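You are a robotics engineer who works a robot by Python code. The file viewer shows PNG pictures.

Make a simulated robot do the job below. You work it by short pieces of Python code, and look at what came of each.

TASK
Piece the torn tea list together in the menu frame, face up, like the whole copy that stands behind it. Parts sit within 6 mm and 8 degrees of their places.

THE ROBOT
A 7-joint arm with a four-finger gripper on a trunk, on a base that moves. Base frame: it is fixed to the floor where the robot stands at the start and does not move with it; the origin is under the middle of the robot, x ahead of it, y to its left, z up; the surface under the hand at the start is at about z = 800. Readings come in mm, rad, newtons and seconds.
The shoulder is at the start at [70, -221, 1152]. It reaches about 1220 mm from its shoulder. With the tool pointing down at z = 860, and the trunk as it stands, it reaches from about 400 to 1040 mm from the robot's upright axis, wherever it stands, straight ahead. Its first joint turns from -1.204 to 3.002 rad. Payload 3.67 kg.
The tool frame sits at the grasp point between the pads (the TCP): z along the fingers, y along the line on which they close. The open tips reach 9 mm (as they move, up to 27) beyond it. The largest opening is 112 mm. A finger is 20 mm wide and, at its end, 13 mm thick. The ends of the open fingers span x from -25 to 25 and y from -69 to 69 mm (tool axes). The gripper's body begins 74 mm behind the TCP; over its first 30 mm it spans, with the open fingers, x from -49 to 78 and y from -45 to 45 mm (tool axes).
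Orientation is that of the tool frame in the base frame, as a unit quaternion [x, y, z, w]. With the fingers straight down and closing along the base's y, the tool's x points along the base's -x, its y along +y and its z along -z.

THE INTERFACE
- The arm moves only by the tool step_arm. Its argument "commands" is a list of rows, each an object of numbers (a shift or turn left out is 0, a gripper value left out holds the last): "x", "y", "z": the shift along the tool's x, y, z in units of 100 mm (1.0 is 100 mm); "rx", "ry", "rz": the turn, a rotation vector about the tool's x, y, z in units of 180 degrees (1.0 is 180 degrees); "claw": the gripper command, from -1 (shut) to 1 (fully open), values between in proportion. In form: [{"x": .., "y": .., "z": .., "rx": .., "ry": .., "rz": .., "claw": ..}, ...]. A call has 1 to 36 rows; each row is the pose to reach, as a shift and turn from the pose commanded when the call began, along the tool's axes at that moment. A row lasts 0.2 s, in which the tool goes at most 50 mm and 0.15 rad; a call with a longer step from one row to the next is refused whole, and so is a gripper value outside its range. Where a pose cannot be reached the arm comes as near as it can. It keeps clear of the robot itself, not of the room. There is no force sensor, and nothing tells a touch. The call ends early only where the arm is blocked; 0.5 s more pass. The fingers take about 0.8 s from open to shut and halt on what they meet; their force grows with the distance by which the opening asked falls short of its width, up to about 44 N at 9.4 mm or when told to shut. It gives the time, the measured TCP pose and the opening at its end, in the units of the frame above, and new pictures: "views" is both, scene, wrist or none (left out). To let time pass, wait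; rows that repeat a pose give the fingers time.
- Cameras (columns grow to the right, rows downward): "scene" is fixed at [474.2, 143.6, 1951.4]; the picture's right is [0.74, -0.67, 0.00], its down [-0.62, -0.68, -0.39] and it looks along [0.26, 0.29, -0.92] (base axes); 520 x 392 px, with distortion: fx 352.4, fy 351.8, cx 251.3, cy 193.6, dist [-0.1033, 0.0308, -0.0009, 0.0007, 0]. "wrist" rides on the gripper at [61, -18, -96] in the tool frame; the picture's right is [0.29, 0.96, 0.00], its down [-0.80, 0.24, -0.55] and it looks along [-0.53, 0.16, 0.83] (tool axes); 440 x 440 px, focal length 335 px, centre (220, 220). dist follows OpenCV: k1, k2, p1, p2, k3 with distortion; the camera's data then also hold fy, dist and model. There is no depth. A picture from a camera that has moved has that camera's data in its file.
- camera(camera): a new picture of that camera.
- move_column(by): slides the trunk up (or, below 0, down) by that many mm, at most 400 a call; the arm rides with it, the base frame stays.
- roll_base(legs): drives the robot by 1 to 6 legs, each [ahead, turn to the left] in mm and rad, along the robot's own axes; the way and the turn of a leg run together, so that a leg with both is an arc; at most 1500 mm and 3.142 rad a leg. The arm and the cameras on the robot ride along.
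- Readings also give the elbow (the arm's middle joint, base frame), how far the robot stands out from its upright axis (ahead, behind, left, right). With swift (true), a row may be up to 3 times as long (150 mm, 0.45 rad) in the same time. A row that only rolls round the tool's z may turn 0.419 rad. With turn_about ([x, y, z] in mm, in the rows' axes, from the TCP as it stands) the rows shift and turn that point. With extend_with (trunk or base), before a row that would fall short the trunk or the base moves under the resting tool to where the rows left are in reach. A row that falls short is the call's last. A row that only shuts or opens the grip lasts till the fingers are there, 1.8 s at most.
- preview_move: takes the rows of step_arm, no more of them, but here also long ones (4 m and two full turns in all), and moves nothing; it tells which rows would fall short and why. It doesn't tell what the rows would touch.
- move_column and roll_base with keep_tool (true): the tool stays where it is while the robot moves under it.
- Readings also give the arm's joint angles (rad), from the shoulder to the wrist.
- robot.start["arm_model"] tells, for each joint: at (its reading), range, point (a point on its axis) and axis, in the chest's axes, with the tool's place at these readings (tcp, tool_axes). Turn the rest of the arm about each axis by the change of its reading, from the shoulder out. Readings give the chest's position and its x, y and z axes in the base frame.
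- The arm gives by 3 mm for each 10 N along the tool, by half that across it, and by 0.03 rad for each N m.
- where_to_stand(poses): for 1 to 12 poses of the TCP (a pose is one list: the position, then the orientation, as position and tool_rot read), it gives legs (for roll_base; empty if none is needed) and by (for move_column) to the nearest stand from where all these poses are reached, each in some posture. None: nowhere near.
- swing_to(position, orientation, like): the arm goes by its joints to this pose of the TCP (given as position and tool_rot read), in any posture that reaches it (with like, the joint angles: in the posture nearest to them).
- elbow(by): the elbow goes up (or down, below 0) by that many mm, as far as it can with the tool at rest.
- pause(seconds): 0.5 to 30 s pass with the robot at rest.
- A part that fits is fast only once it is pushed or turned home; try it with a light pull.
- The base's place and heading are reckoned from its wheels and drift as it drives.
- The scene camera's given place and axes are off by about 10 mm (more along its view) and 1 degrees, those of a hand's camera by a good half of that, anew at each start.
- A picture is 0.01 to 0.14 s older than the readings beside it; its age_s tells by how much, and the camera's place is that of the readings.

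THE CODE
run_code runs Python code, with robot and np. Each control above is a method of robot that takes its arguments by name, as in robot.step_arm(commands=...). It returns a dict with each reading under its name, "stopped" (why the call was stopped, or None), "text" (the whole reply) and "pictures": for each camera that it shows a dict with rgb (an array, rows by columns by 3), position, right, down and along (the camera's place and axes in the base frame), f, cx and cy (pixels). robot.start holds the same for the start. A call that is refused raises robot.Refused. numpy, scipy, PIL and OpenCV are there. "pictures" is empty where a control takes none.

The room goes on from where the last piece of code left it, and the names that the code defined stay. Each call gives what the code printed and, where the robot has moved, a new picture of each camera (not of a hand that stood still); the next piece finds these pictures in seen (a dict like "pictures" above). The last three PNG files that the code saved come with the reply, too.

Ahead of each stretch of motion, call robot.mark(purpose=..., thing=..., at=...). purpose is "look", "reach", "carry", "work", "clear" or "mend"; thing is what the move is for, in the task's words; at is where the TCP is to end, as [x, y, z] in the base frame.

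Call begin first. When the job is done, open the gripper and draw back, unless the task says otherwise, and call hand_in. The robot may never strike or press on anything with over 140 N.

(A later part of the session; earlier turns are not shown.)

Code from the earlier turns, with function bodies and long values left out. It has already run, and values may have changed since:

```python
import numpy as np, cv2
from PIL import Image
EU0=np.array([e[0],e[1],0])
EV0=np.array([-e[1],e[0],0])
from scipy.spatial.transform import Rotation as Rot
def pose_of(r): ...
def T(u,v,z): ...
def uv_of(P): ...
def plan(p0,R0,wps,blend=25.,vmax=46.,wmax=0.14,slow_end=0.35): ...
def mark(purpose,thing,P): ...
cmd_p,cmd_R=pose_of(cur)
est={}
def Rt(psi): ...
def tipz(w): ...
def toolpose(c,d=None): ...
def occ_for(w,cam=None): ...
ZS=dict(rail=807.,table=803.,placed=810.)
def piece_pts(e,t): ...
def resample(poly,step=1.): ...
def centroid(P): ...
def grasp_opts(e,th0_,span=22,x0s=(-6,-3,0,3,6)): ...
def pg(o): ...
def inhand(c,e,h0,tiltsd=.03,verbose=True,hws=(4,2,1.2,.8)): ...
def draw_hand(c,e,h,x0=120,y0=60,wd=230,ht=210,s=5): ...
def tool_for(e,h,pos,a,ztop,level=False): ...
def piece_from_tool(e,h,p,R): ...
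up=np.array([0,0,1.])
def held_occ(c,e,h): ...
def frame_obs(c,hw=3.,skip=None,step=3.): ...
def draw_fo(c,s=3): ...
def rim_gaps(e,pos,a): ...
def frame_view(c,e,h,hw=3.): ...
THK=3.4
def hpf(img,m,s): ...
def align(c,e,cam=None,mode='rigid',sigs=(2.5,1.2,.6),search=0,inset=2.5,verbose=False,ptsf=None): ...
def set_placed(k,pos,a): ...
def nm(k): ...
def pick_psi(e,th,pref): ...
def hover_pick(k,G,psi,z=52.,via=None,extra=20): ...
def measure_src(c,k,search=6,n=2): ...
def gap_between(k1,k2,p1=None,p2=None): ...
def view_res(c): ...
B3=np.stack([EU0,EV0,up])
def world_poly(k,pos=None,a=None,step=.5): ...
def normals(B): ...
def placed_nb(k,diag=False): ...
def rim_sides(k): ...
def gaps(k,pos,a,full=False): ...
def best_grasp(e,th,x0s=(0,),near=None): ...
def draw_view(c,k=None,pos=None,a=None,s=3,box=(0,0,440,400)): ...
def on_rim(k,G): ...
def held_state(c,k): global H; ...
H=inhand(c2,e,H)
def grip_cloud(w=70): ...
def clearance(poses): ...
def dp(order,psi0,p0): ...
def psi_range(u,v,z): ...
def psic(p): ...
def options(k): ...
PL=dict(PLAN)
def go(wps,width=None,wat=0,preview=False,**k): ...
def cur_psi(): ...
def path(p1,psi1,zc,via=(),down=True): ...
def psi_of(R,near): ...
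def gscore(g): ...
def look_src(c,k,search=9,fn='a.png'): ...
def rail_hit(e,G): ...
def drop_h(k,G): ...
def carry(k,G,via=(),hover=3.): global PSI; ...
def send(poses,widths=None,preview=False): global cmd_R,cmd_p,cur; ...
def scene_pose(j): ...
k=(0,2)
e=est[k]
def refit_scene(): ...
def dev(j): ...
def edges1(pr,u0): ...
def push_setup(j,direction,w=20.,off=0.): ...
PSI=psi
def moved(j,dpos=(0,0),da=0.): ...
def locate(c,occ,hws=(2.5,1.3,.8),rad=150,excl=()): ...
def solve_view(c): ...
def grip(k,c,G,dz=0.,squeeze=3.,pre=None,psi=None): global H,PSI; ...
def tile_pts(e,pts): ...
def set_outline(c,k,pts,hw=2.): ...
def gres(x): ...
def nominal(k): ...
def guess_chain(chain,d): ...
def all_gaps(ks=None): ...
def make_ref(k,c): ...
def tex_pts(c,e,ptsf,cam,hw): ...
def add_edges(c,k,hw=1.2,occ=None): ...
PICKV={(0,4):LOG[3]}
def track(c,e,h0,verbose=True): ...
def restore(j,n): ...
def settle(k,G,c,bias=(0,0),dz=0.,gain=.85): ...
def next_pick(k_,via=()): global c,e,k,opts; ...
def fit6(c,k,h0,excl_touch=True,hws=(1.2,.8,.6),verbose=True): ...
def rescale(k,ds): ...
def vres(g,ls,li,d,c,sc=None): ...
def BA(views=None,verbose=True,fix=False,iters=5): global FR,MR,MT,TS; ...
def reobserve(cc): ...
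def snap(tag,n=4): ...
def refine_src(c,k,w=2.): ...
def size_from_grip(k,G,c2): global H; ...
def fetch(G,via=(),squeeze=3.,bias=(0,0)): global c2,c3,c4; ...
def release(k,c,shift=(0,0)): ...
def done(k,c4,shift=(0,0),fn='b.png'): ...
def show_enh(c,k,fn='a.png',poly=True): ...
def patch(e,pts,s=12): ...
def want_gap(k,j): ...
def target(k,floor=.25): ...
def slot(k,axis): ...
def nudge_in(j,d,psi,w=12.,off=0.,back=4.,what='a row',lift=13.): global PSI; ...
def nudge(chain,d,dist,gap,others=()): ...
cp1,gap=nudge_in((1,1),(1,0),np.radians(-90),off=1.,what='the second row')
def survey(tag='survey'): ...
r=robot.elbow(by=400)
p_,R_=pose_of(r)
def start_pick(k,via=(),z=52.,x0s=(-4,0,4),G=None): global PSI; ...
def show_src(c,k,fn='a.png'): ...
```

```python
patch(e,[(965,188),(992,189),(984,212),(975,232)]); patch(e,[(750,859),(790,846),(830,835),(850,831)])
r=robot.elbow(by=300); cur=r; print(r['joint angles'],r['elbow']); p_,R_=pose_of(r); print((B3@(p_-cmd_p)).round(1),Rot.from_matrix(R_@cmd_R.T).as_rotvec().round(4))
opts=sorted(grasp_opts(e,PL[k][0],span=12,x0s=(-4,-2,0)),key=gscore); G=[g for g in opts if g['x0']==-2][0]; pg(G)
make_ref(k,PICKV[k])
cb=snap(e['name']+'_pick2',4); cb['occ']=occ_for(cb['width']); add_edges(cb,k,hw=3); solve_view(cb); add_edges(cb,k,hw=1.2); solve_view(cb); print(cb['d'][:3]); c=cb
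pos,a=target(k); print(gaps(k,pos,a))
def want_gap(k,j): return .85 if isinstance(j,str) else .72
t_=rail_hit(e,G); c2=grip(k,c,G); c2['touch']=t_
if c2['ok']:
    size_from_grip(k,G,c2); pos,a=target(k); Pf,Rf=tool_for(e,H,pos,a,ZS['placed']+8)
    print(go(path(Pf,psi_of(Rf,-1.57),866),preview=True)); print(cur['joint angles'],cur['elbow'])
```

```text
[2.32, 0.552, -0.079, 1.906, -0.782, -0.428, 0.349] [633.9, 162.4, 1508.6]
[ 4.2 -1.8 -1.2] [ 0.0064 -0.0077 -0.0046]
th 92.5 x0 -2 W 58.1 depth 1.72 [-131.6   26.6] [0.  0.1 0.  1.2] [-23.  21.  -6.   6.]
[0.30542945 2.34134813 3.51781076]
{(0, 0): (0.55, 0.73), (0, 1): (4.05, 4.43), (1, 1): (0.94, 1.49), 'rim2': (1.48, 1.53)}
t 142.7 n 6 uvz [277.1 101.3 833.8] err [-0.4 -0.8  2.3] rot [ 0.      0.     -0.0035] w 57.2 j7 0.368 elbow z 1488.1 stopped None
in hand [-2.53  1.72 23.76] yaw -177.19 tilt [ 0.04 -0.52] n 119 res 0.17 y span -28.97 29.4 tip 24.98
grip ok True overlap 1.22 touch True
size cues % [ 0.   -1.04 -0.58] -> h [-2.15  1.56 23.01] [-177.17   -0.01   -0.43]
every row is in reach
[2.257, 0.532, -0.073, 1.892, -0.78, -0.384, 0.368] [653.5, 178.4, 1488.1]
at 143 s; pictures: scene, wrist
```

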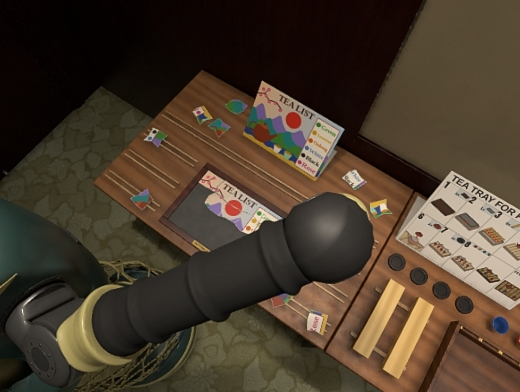

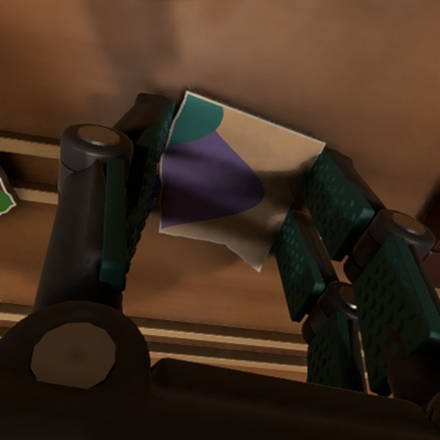

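```python
cb['eo']=[]
c3=carry(k,G); c4=settle(k,G,c3); Image.fromarray(draw_view(c4)).resize((990,900)).save('a.png')
```

```text
t 146.0 n 14 uvz [-129.2   31.1  846.6] err [-0.1 -0.1  1.7] rot [-0.0016  0.0012 -0.004 ] w 57.2 j7 1.621 elbow z 1541.3 stopped None
held: change [-0.01 -0.04  0.  ] [ 0.02 -0.    0.02] n 113 45 res 0.02
d [-0.   0.1 -0.2] sd [0.09 0.07 0.14] off target [-0.18 -0.19] -0.24 height 8.71 {(0, 0): (0.68, 0.95), (0, 1): (4.57, 4.65), (1, 1): (1.02, 1.85), 'rim2': (1.37, 1.5)}
step [ 0.18  0.1  -4.23] 0.21
t 146.5 n 1 uvz [-127.9   32.1  841.8] err [1.  0.9 1.1] rot [-0.0016  0.0012 -0.0008] w 57.2 j7 1.616 elbow z 1541.5 stopped None
held: change [ 0.03 -0.02 -0.01] [ 0.   -0.    0.01] n 112 45 res 0.02
d [-0.7  0.4  0.6] sd [0.09 0.07 0.13] off target [0.65 0.24] -0.09 height 4.76 {(0, 0): (0.26, 0.57), (0, 1): (3.7, 4.18), (1, 1): (0.65, 1.06), 'rim2': (2.25, 2.33)}
track err [-0.23 -0.06  1.45] -> [0.46 0.25 1.72] [-0.0038 -0.0047]
at 147 s; pictures: scene, wrist, a.png
```

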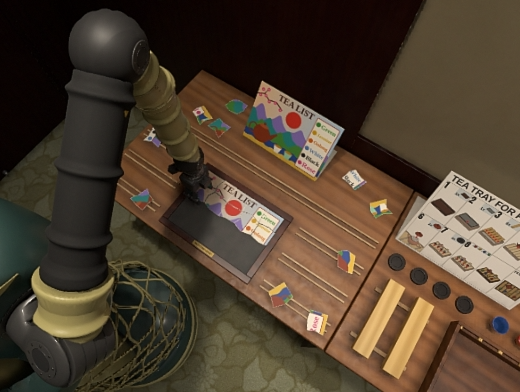

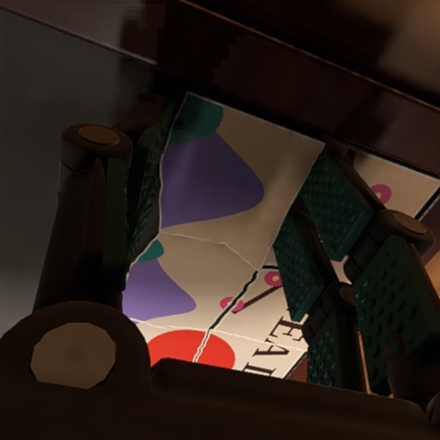

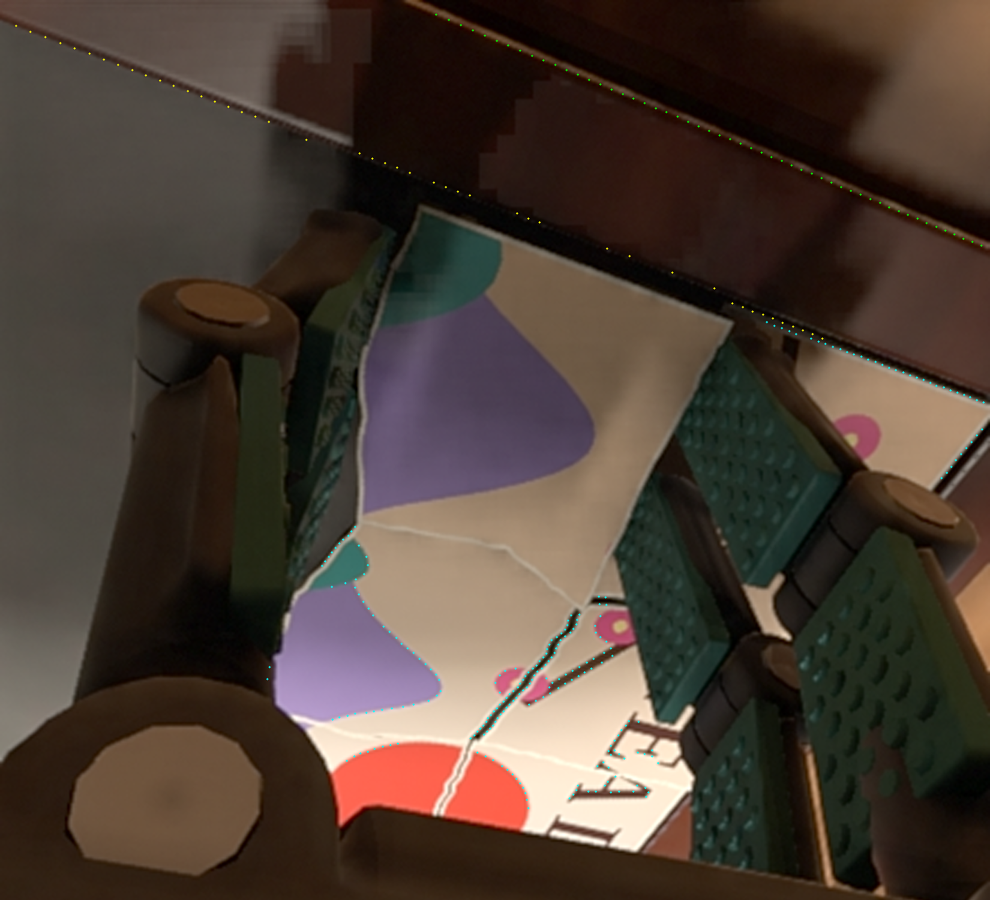

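```python
ok=done(k,c4)
if ok:
    refit_scene(); kk=(2,4); P=piece_pts(est[kk],est[kk]['cen'])+up*52
    for via in [((235,235),),((255,245),),((270,250),)]:
        print(via,clearance(plan(cmd_p,cmd_R,path(P,np.radians(-21),868,via,down=False),blend=40)))
    next_pick(kk,via=((255,240),))
```

```text
t 147.1 n 1 uvz [-129.6   31.5  841.5] err [-0.7  0.3  0.8] rot [-0.0032  0.0024  0.0023] w 66.7 j7 1.616 elbow z 1535.9 stopped None
(1, 0) h [-2.59  1.26 26.81] [-177.78    0.04   -0.43] n 107 45 res 0.03 z over level: mean -0.13 min -0.43 max 0.16
in-hand shift [-0.46 -0.25  3.81] -0.65 | off target [0.18 0.44] 0.9
placed (1, 0) vs nominal [0.32 0.25] 0.93 {(0, 0): (0.14, 0.36), (0, 1): (3.76, 4.1), (1, 1): (1.03, 1.6), 'rim2': (1.61, 1.94)} frame [  0.62   4.85  -0.   160.54 113.14] scale 0.11
flat True
((235, 235),) 30.744554154102385
((255, 245),) 33.67389359664429
((270, 250),) 33.67389359664429
t 150.8 n 16 uvz [284.5 387.1 856.7] err [ 2.8 -0.7  0.3] rot [-0.0037  0.0043  0.0016] w 88.8 j7 0.297 elbow z 1357.3 stopped None
(2, 4) [282.9 386.3] -21.4 ncc 0.921 vis 1.0 scale -0.0127
refined: d [0.  0.9 0.4] scale left -0.0085 extent [ 93.12 -60.79] [160.65   2.01]
  template gap to (1, 4) [1.18 1.28 1.37]
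th 0.5 x0 -6 W 65.9 depth 1.70 [127.4 -22.1] [0.  0.3 0.7 0. ] [-21.  17.  -6.   6.]
th 0.0 x0 -2 W 66.7 depth 1.34 [126.9 -26.1] [0.1 0.  0.  1.8] [-6. 22. -6.  6.]
th 0.0 x0 0 W 66.8 depth 1.18 [126.9 -28.1] [0.  0.  0.  2.2] [-7. 20. -6.  6.]
at 151 s; pictures: scene, wrist, b.png, a.png
```

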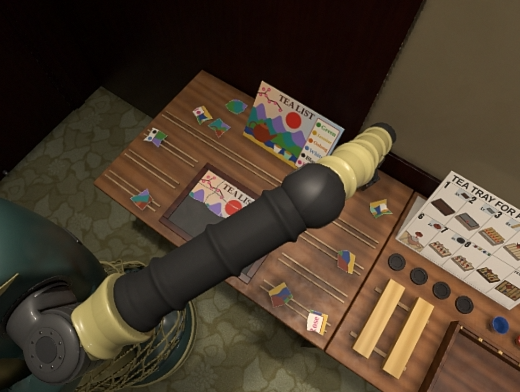

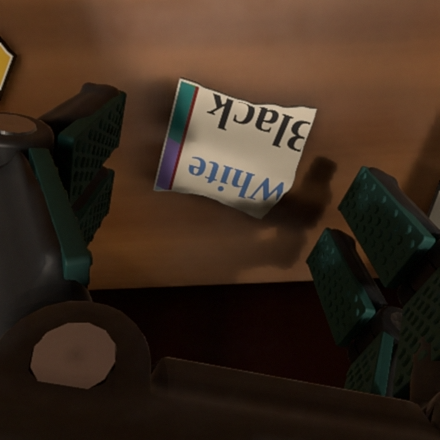

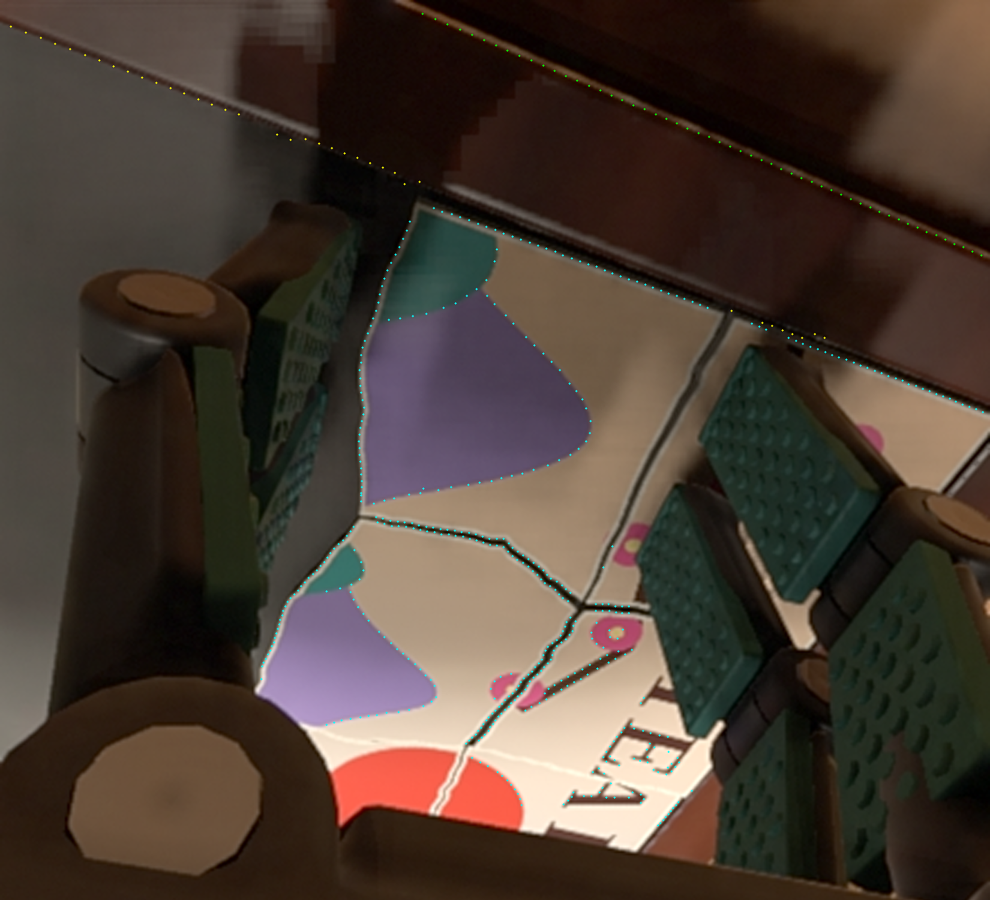

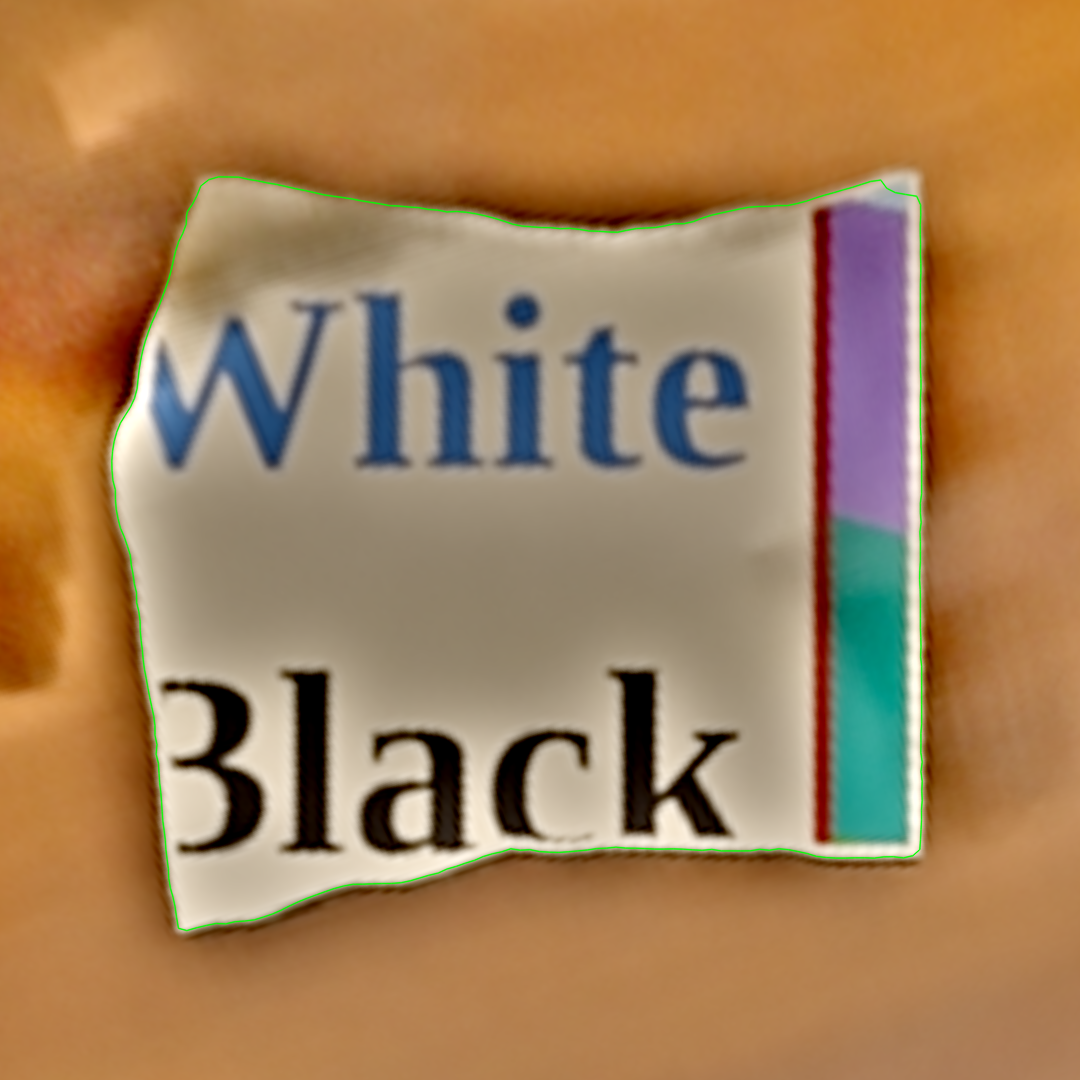

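```python
patch(e,[(865,185),(885,178),(918,173),(920,215)])
G=opts[0]; fetch(G,via=((262,245),))
```

```text
t 152.4 n 6 uvz [284.  392.1 824.6] err [ 1.1 -0.8  1.3] rot [ 0.      0.     -0.0001] w 65.9 j7 0.281 elbow z 1325.5 stopped None
in hand [ 5.49 -1.52 20.58] yaw -89.53 tilt [0.29 0.04] n 120 res 0.04 y span -33.1 32.62 tip 23.61
grip ok True overlap 3.03 touch True
size cues % [0.   1.13 1.05] -> h [ 5.06 -1.42 21.44] [-89.56   0.26   0.16]
t 155.6 n 14 uvz [127.9 -17.1 842.7] err [ 0.8  2.  -1.5] rot [-0.002  -0.0002  0.0025] w 65.9 j7 0.464 elbow z 1542.5 stopped None
held: change [-0.02  0.04  0.08] [-0.04  0.01 -0.01] n 89 128 res 0.21
d [-1.   1.6  0.3] sd [0.14 0.07 0.15] off target [-0.98  1.35] 0.27 height 6.84 {(1, 3): (1.91, 3.06), (1, 4): (-1.01, -0.6), 'rim0': (1.67, 1.88)}
step [ 0.9  -1.33 -1.92] -0.23
t 156.1 n 1 uvz [127.8 -19.1 842.3] err [-0.3  1.3 -0. ] rot [-0.002  -0.0002  0.0004] w 65.9 j7 0.466 elbow z 1541.5 stopped None
held: change [-0.    0.    0.03] [ 0.01  0.01 -0.01] n 93 129 res 0.02
d [-0.   0.5 -0.5] sd [0.14 0.07 0.16] off target [0.18 0.01] -0.21 height 5.67 {(1, 3): (3.68, 4.16), (1, 4): (0.49, 0.69), 'rim0': (0.6, 0.68)}
track err [-1.02  1.41 -1.27] -> [-0.71  1.39 -0.5 ] [ 0.0039 -0.0001]
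at 156 s; pictures: scene, wrist, a.png
```

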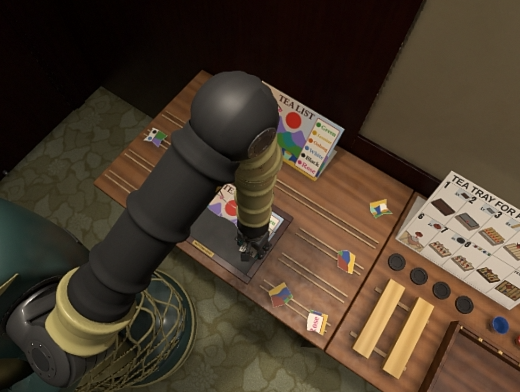

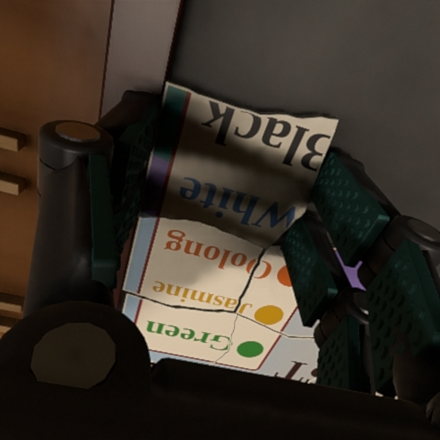

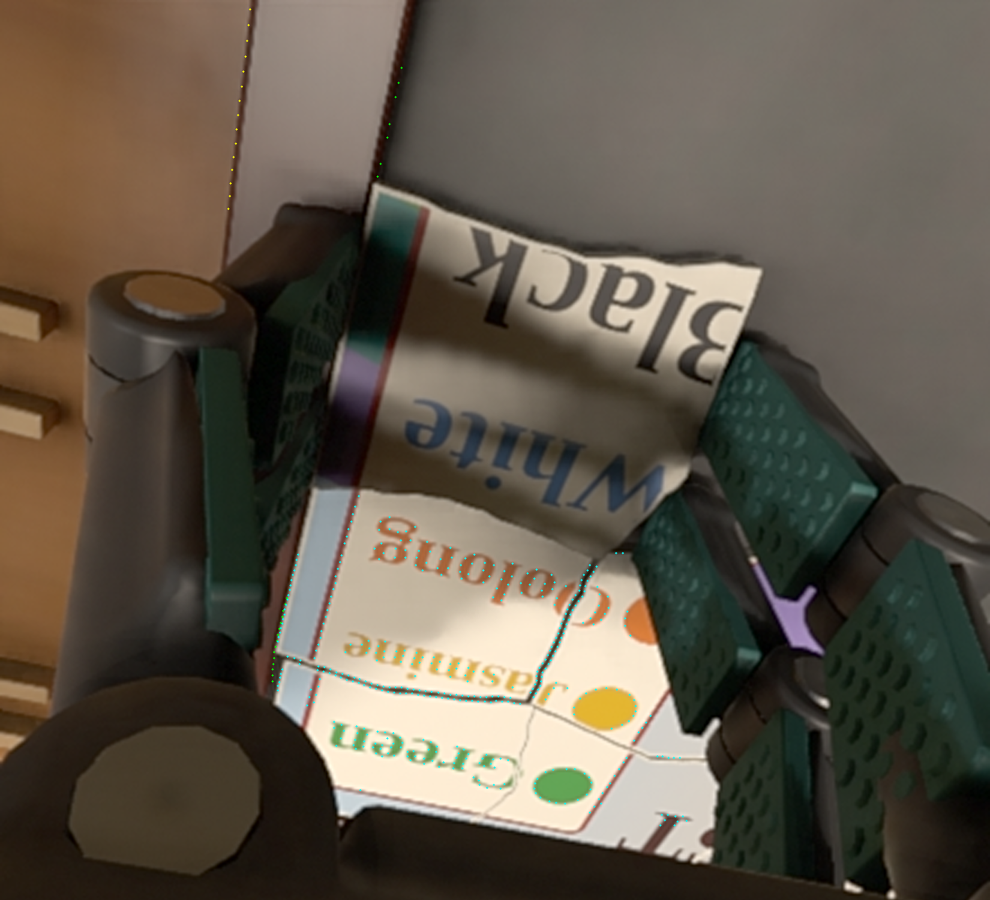

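```python
ok=done(k,c4)
print(ok)
```

```text
t 156.6 n 1 uvz [128.1 -19.  841.9] err [ 0.1  1.5 -0.4] rot [-0.002  -0.0002  0.0004] w 76.2 j7 0.466 elbow z 1542.0 stopped None
(2, 4) h [ 4.79 -1.08 26.18] [-89.8   -0.01  -0.09] n 114 128 res 0.03 z over level: mean 0.34 min 0.21 max 0.48
in-hand shift [-0.25  0.3   4.63] -0.2 | off target [0.38 0.05] -0.02
placed (2, 4) vs nominal [ 0.93 -0.28] -0.01 {(1, 3): (3.61, 4.05), (1, 4): (0.23, 0.46), 'rim0': (0.13, 0.21)} frame [  0.61   4.85  -0.   160.57 113.16] scale -0.04
flat True
True
at 157 s; pictures: scene, wrist, b.png
```

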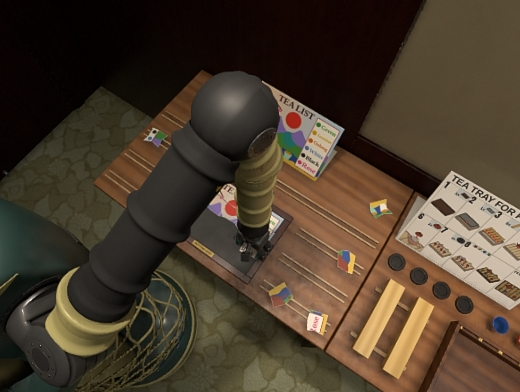

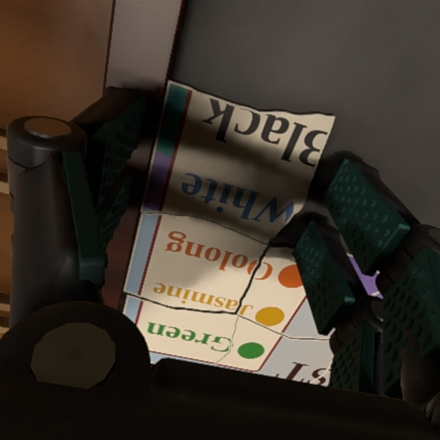

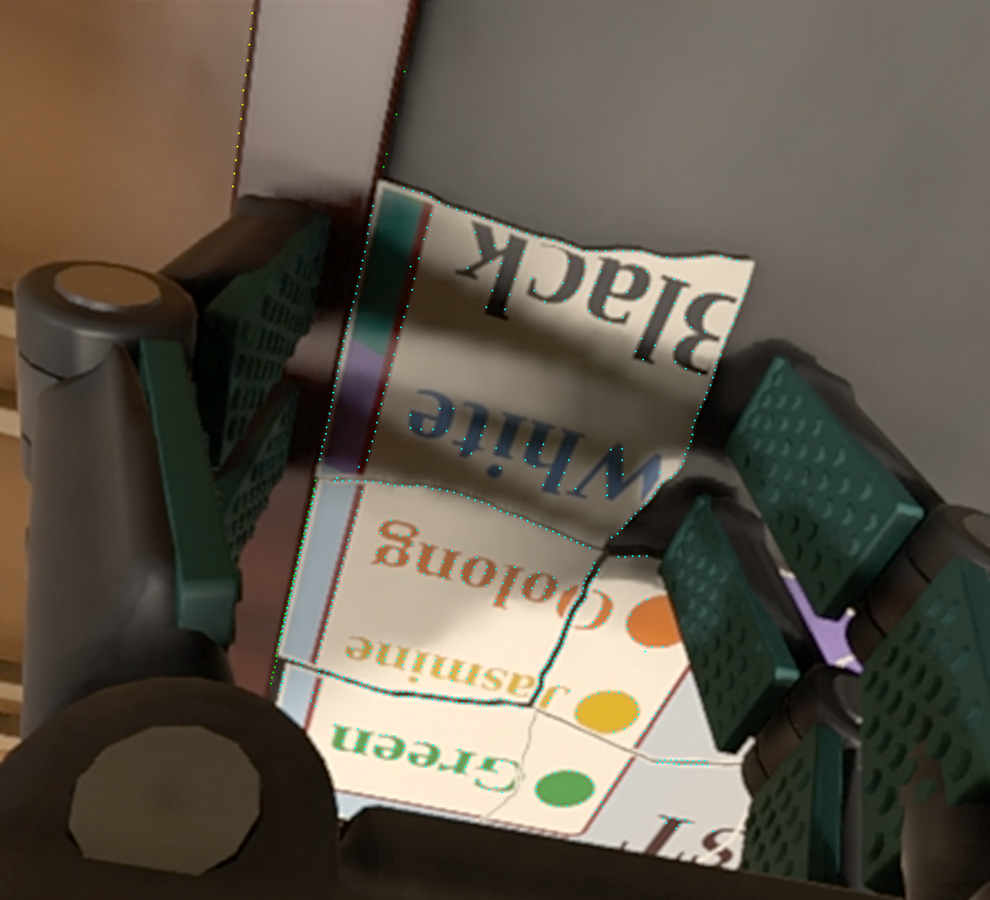

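```python
import inspect
print(PL[(2,3)])
next_pick((2,3))
```

```text
(90, np.float64(99.02912119951282), -90)
t 160.7 n 15 uvz [-409.   119.1  862.8] err [ 0.8  2.5 -0.4] rot [-0.0033  0.0023 -0.0016] w 85.3 j7 -0.372 elbow z 1431.9 stopped None
(2, 3) [-409.1  114. ] -172.3 ncc 0.936 vis 1.0 scale -0.0074
refined: d [-0.8  0.1  0.4] scale left -0.0067 extent [ 26.49 -61.46] [100.1    3.48]
  template gap to (1, 3) [1.09 1.28 1.43]
  template gap to (2, 4) [0.61 0.79 0.95]
th 90.5 x0 4 W 60.7 depth 2.20 [ 67.8 -30.9] [0.1 0.  1.6 0. ] [-24.  24.  -6.   9.]
th 87.0 x0 -4 W 60.3 depth 2.07 [ 59.8 -30.4] [0.  0.3 1.7 0. ] [-24.  25.  -6.  12.]
th 88.0 x0 -2 W 60.7 depth 1.76 [ 61.8 -30.5] [0.  0.  1.3 0. ] [-25.  24.  -5.  10.]
at 161 s; pictures: scene, wrist, a.png
```

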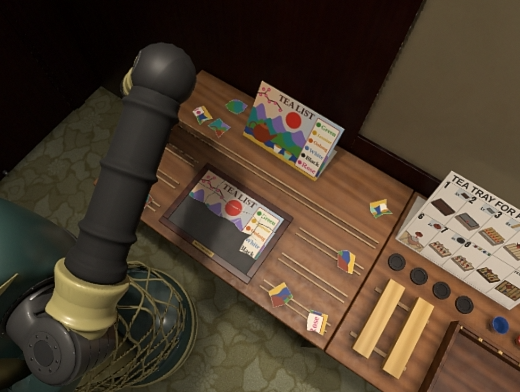

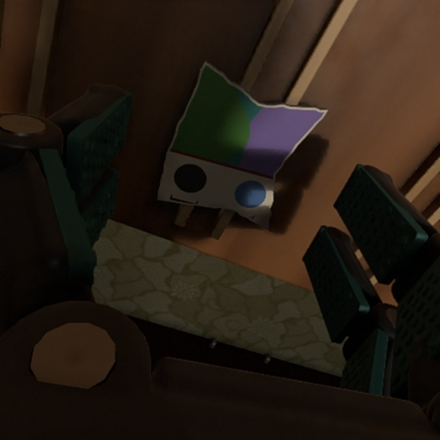

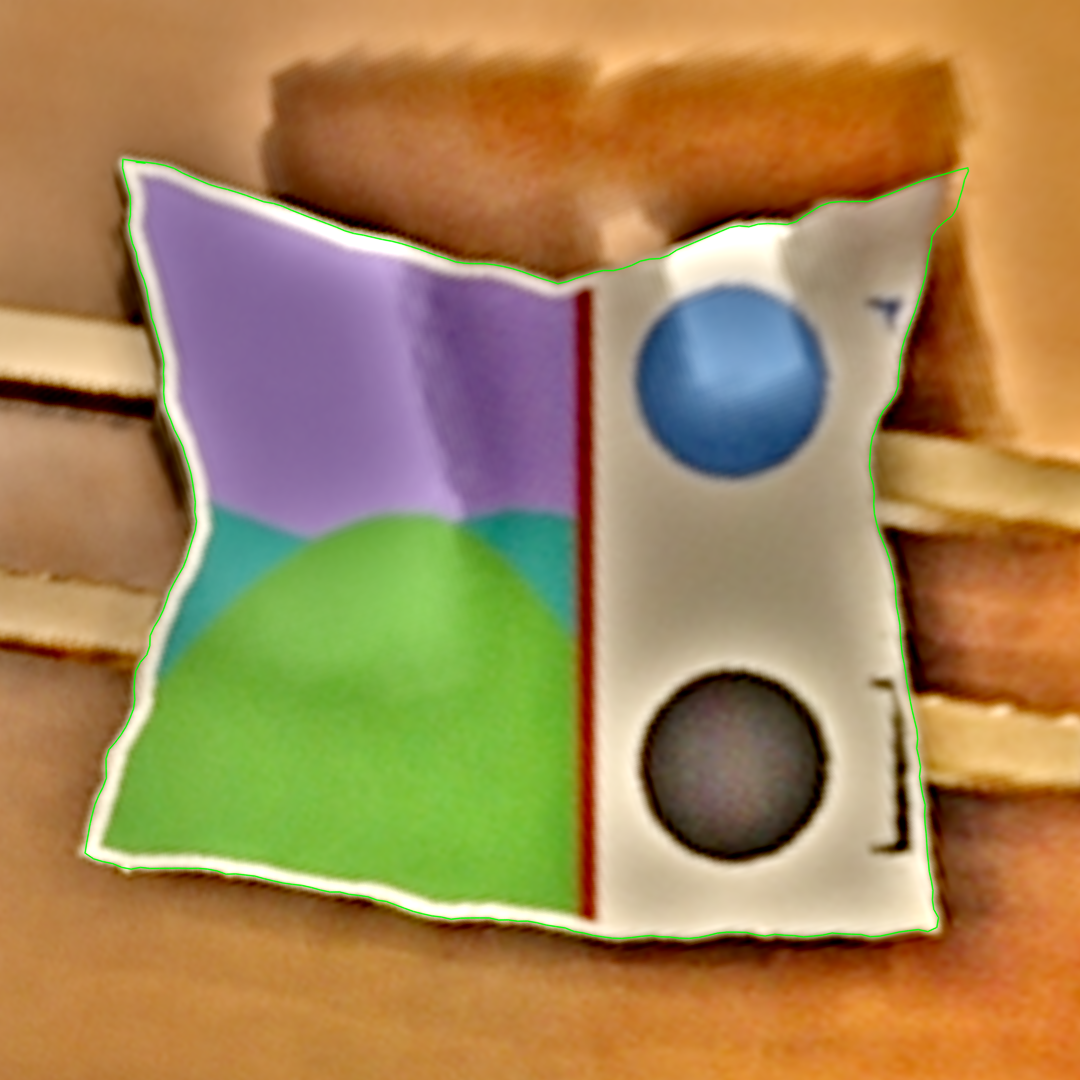

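```python
patch(e,[(915,186),(948,176),(941,212),(931,250)])
opts=sorted(grasp_opts(e,PL[k][0],span=12,x0s=(-4,-2,0,2,4)),key=gscore)
for G in opts[:6]: pg(G)
print(opts[0].keys() if hasattr(opts[0],'keys') else type(opts[0]))
```

```text
th 90.5 x0 4 W 60.8 depth 2.23 [ 67.7 -30.8] [0.1 0.  1.6 0. ] [-25.  25.  -6.   8.]
th 86.5 x0 -4 W 60.2 depth 2.35 [ 59.8 -30.3] [0.2 0.  1.6 0. ] [-24.  24.  -5.  13.]
th 88.0 x0 -2 W 60.7 depth 1.68 [ 61.8 -30.4] [0.1 0.  1.4 0. ] [-25.  25.  -5.  10.]
th 90.0 x0 2 W 60.8 depth 1.64 [ 65.7 -30.7] [0.  0.  1.6 0. ] [-24.  24.  -8.  11.]
th 89.0 x0 0 W 61.0 depth 1.28 [ 63.8 -30.5] [0.3 0.  1.4 0. ] [-24.  25.  -6.   7.]
dict_keys(['th', 'x0', 'W', 'g', 'depth', 'gaps', 'cx'])
at 161 s; pictures: none, as the robot has not moved
```

```python
G=opts[0]; fetch(G)
```

```text
t 162.3 n 6 uvz [-413.9  114.9  834.2] err [-0.8 -0.2  1.9] rot [-0.0016  0.0011 -0.0035] w 61.3 j7 -0.365 elbow z 1414.5 stopped None
in hand [ 3.69  2.11 22.66] yaw -179.88 tilt [-0.15 -0.22] n 160 res 0.17 y span -30.79 30.36 tip 24.38
grip ok True overlap 1.72 touch False
size cues % [0.   1.17] -> h [ 3.41  2.21 23.23] [-179.82   -0.05   -0.16]
t 168.4 n 27 uvz [ 68.1 -23.9 844.1] err [-0.6  1.4 -0.7] rot [ 0.0041  0.0019 -0.0002] w 61.3 j7 1.333 elbow z 1542.8 stopped None
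held: change [ 0.01 -0.01  0.03] [-0.08 -0.    0.  ] n 137 89 res 0.21
d [-0.9 -0.9  0.9] sd [0.12 0.14 0.09] off target [0.   0.17] 0.41 height 7.11 {(1, 2): (1.75, 2.85), (1, 3): (0.26, 0.68), (1, 4): (1.83, 3.21), (2, 4): (0.34, 0.64)}
step [-0.14 -0.26 -3.09] -0.36
t 169.3 n 1 uvz [ 67.5 -26.  840.2] err [-1.1 -0.5 -1.5] rot [ 0.0044 -0.001  -0.0024] w 61.3 j7 1.337 elbow z 1545.4 stopped None
held: change [-0.01  0.    0.06] [ 0.01 -0.    0.02] n 137 91 res 0.2
d [0.9 0.8 1.9] sd [0.11 0.16 0.16] off target [-1.95  0.33] -0.22 height 4.24 {(1, 2): (1.2, 2.53), (1, 3): (0.11, 0.69), (1, 4): (3.37, 3.88), (2, 4): (2.48, 2.67)}
track err [0.05 0.3  0.14] -> [-1.64  0.56  0.39] [0.0056 0.0011]
at 169 s; pictures: scene, wrist, a.png
```

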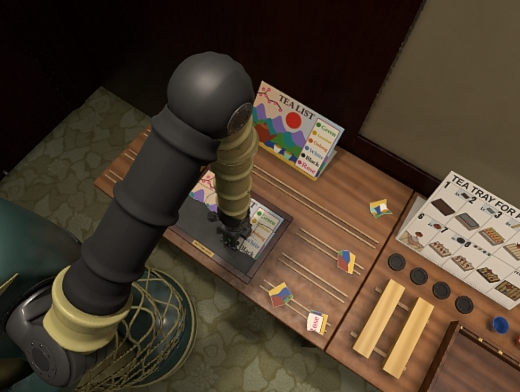

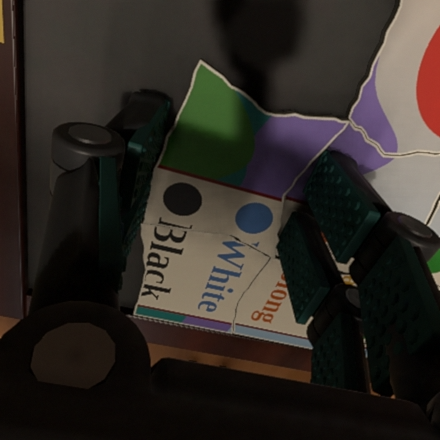

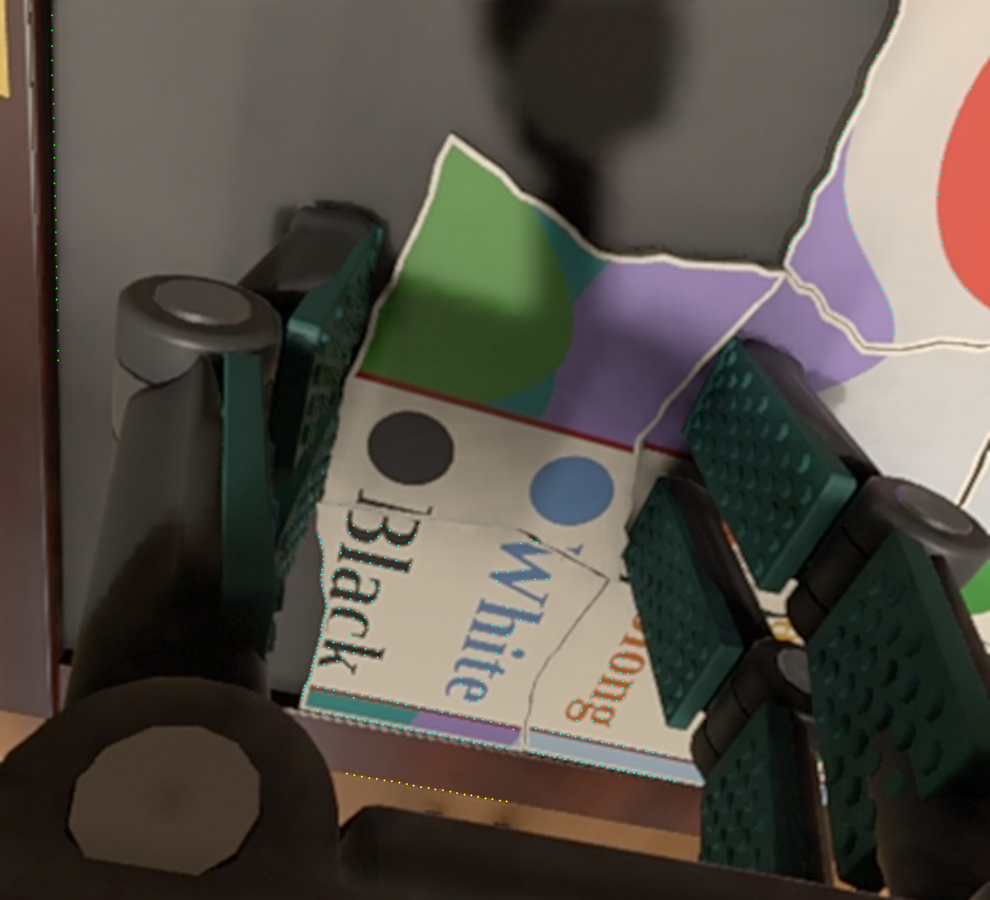

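```python
c4=settle(k,G,c4,gain=1.)
```

```text
step [ 1.77 -0.31 -0.21] 0.22
t 169.9 n 1 uvz [ 69.2 -26.3 842.4] err [-1.2 -0.4  0.9] rot [0.0028 0.0003 0.0038] w 61.3 j7 1.33 elbow z 1544.9 stopped None
held: change [-0.02 -0.    0.02] [ 0.01 -0.01  0.  ] n 126 89 res 0.21
d [ 0.7  0.2 -0.3] sd [0.09 0.11 0.1 ] off target [ 0.33 -0.25] 0.18 height 4.21 {(1, 2): (2.33, 3.44), (1, 3): (0.65, 0.99), (1, 4): (1.67, 3.05), (2, 4): (0.25, 0.4)}
track err [-1.64  0.56  0.39] -> [-1.18  0.3   0.59] [0.0011 0.0044]
at 170 s; pictures: scene, wrist
```

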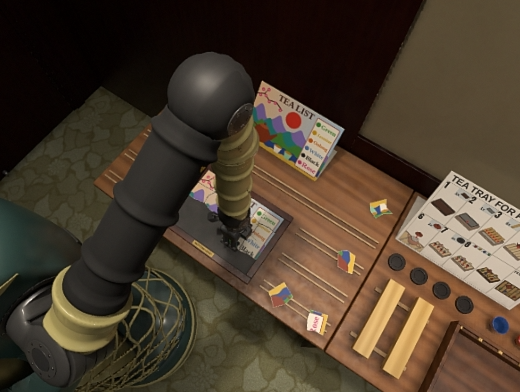

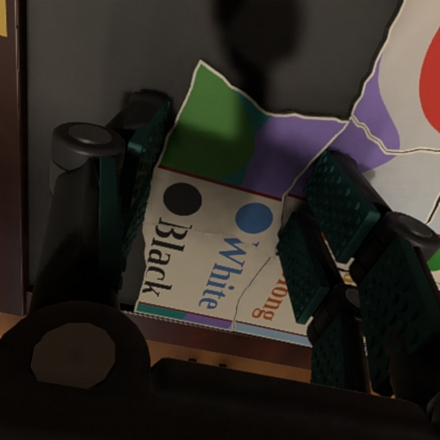

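```python
ok=done(k,c4)
print(ok)
```

```text
t 170.5 n 1 uvz [ 68.6 -26.6 842. ] err [-1.7 -0.7  0.5] rot [0.0041 0.0019 0.0038] w 71.4 j7 1.33 elbow z 1542.7 stopped None
(2, 3) h [ 3.03  2.58 27.73] [-179.04    0.05   -0.24] n 104 91 res 0.02 z over level: mean -0.06 min -0.20 max 0.08
in-hand shift [-0.35  0.37  4.4 ] 0.85 | off target [ 0.07 -0.05] -0.52
placed (2, 3) vs nominal [1.1  0.13] -0.87 {(1, 2): (2.25, 3.33), (1, 3): (0.14, 0.73), (1, 4): (1.78, 3.09), (2, 4): (0.73, 0.96)} frame [  0.58   5.23  -0.   160.61 112.79] scale -0.51
flat True
True
at 171 s; pictures: scene, wrist, b.png
```

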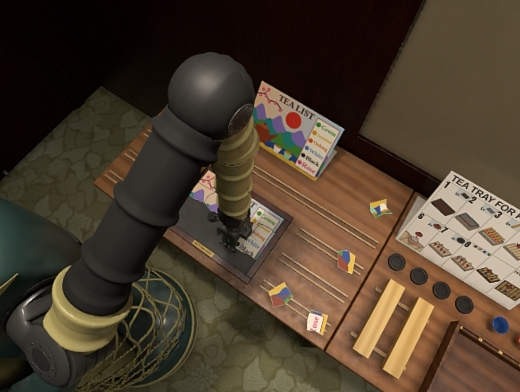

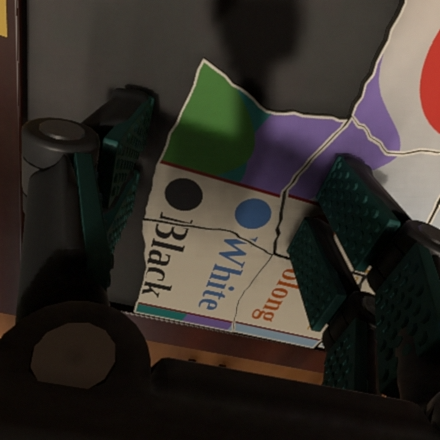

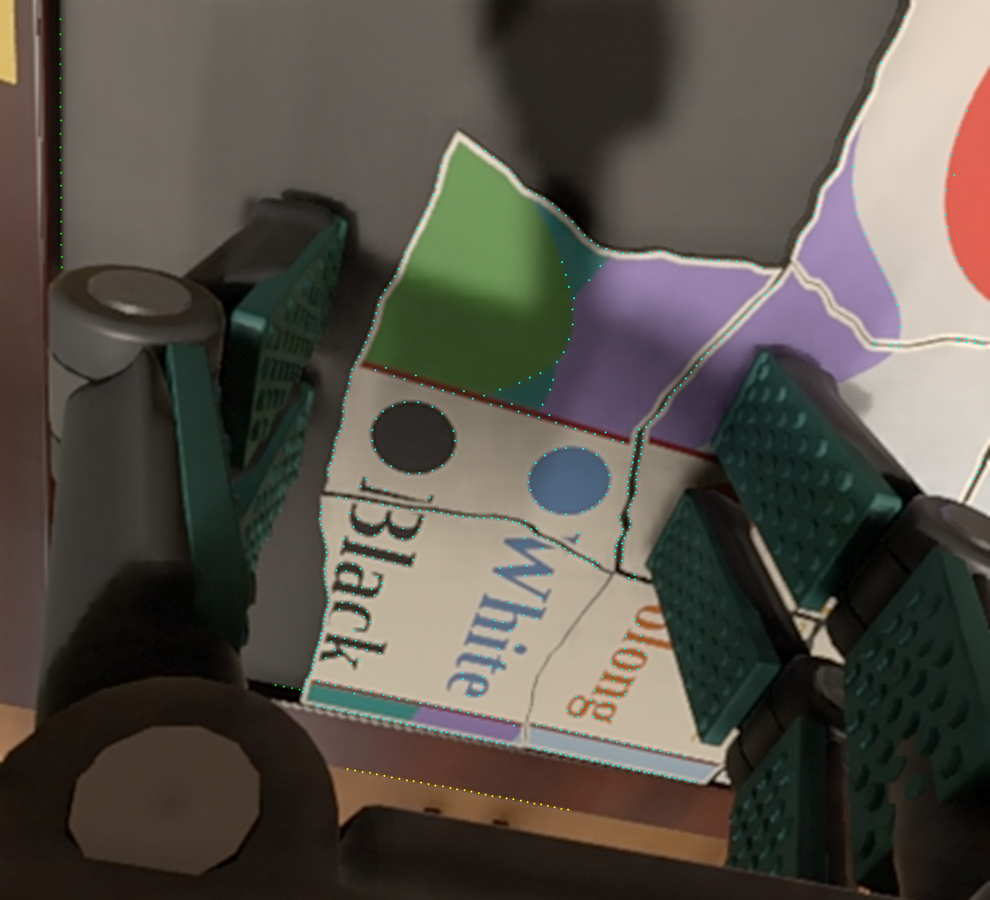

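```python
import dis,io,contextlib
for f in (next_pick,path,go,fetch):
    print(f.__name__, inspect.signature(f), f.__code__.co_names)
w_=path(T(-243,403,860),np.radians(-84) if abs(PSI)<7 else -84,870,[(-215,225)],True) if False else None
print(PSI, PL[(2,2)])
dis.dis(path)
```

```text
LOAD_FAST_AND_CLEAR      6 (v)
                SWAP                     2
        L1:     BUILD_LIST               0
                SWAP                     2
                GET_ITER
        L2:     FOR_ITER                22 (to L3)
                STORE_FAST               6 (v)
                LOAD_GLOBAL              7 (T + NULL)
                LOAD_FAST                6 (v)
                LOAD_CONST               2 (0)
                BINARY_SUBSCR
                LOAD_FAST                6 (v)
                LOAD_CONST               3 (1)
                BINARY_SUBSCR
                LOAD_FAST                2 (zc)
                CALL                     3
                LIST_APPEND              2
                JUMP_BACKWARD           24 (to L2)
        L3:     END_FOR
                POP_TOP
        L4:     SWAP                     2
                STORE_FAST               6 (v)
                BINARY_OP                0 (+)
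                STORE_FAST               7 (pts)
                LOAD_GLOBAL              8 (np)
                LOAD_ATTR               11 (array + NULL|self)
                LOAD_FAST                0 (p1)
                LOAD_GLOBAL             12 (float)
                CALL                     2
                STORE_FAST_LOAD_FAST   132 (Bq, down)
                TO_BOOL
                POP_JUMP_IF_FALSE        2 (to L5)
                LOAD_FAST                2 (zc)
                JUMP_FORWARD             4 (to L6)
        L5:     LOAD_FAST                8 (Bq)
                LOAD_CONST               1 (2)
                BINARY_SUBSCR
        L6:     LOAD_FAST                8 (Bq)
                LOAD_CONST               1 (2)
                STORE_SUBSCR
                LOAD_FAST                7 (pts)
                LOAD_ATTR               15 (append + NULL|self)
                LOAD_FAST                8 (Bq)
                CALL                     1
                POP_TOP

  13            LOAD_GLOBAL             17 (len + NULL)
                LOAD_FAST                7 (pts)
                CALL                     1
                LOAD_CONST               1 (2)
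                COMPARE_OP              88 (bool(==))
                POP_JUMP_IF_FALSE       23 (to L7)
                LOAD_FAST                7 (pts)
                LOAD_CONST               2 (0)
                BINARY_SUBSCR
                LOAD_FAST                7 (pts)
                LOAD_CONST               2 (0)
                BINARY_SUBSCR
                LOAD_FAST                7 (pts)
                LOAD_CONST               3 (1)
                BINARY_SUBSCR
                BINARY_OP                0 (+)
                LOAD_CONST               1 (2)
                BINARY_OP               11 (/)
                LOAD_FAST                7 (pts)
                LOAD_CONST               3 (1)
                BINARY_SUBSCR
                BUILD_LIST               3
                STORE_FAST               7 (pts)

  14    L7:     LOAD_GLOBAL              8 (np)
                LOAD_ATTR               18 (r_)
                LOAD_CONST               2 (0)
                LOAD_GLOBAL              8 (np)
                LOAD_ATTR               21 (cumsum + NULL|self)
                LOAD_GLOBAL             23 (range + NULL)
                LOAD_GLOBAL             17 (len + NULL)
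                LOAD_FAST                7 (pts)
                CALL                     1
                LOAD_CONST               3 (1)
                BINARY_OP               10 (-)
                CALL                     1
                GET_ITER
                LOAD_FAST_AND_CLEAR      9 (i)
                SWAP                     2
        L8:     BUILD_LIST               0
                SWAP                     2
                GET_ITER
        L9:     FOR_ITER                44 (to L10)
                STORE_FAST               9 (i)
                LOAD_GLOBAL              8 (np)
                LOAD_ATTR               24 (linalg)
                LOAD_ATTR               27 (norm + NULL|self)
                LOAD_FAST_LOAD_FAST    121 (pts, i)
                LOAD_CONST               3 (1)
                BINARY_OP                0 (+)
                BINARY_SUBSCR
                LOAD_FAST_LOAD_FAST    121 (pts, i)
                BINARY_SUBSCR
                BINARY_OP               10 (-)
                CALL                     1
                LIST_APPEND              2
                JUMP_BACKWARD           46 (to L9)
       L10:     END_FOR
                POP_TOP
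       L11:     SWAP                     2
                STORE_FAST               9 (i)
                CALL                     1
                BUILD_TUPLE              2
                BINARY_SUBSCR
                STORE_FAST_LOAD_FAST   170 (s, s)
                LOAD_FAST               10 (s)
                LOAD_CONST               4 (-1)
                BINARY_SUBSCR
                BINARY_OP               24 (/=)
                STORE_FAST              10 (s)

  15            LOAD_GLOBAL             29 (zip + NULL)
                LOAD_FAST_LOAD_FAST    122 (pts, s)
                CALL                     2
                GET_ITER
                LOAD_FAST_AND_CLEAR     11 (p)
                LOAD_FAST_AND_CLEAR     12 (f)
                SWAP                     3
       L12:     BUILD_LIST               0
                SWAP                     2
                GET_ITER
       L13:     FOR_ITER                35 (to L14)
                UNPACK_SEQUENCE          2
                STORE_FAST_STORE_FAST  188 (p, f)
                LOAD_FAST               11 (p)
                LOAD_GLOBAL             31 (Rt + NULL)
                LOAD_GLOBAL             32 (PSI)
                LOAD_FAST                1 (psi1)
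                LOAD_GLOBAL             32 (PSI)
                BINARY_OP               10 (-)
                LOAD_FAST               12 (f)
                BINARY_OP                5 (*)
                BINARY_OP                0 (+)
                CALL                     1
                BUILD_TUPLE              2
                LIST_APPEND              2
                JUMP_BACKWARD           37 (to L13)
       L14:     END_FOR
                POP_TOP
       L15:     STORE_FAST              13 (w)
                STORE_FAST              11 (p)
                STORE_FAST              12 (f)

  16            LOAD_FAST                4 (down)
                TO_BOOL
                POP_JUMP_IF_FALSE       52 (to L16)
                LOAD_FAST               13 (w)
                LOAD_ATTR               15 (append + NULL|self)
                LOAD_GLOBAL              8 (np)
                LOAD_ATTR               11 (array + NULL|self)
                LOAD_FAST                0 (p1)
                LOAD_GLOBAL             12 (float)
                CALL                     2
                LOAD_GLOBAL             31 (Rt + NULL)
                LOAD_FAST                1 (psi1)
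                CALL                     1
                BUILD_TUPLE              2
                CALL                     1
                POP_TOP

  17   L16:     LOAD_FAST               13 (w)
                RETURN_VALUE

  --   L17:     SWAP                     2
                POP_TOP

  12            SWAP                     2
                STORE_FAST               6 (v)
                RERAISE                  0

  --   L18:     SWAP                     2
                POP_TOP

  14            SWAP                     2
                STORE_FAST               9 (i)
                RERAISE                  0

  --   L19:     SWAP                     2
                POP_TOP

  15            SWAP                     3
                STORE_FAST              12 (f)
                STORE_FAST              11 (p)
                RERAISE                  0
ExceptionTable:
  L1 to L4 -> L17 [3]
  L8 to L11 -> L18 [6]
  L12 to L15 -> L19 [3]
at 171 s; pictures: none, as the robot has not moved
```

```python
try:
    next_pick((2,2),via=[(-222,235)])
except Exception as ex:
    print('ERR',repr(ex))
```

```text
t 174.1 n 15 uvz [-246.9  401.3  855.6] err [-1.8 -1.8 -0.6] rot [-0.004  -0.0021 -0.0039] w 86.1 j7 1.829 elbow z 1354.2 stopped None
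(2, 2) [-245.4  407.1] -7.6 ncc 0.783 vis 1.0 scale -0.0418
refined: d [ 0.6 -0.4  0.9] scale left -0.0382 extent [-37.27 -63.55] [36.31  3.06]
  template gap to (1, 2) [1.74 2.04 2.17]
  template gap to (2, 3) [-0.83 -0.61 -0.44]
th 104.0 x0 4 W 61.5 depth 1.34 [  3.4 -29.2] [0.  0.9 0.  0. ] [-14.   5. -15.   7.]
th 105.0 x0 6 W 61.9 depth 1.06 [  5.3 -28.5] [0.  1.6 0.  0.1] [-6.  7. -6. 13.]
th 103.5 x0 2 W 61.5 depth 0.85 [  1.5 -29.8] [0.  0.5 0.  0.2] [-12.   6. -15.   9.]
at 174 s; pictures: scene, wrist, a.png
```

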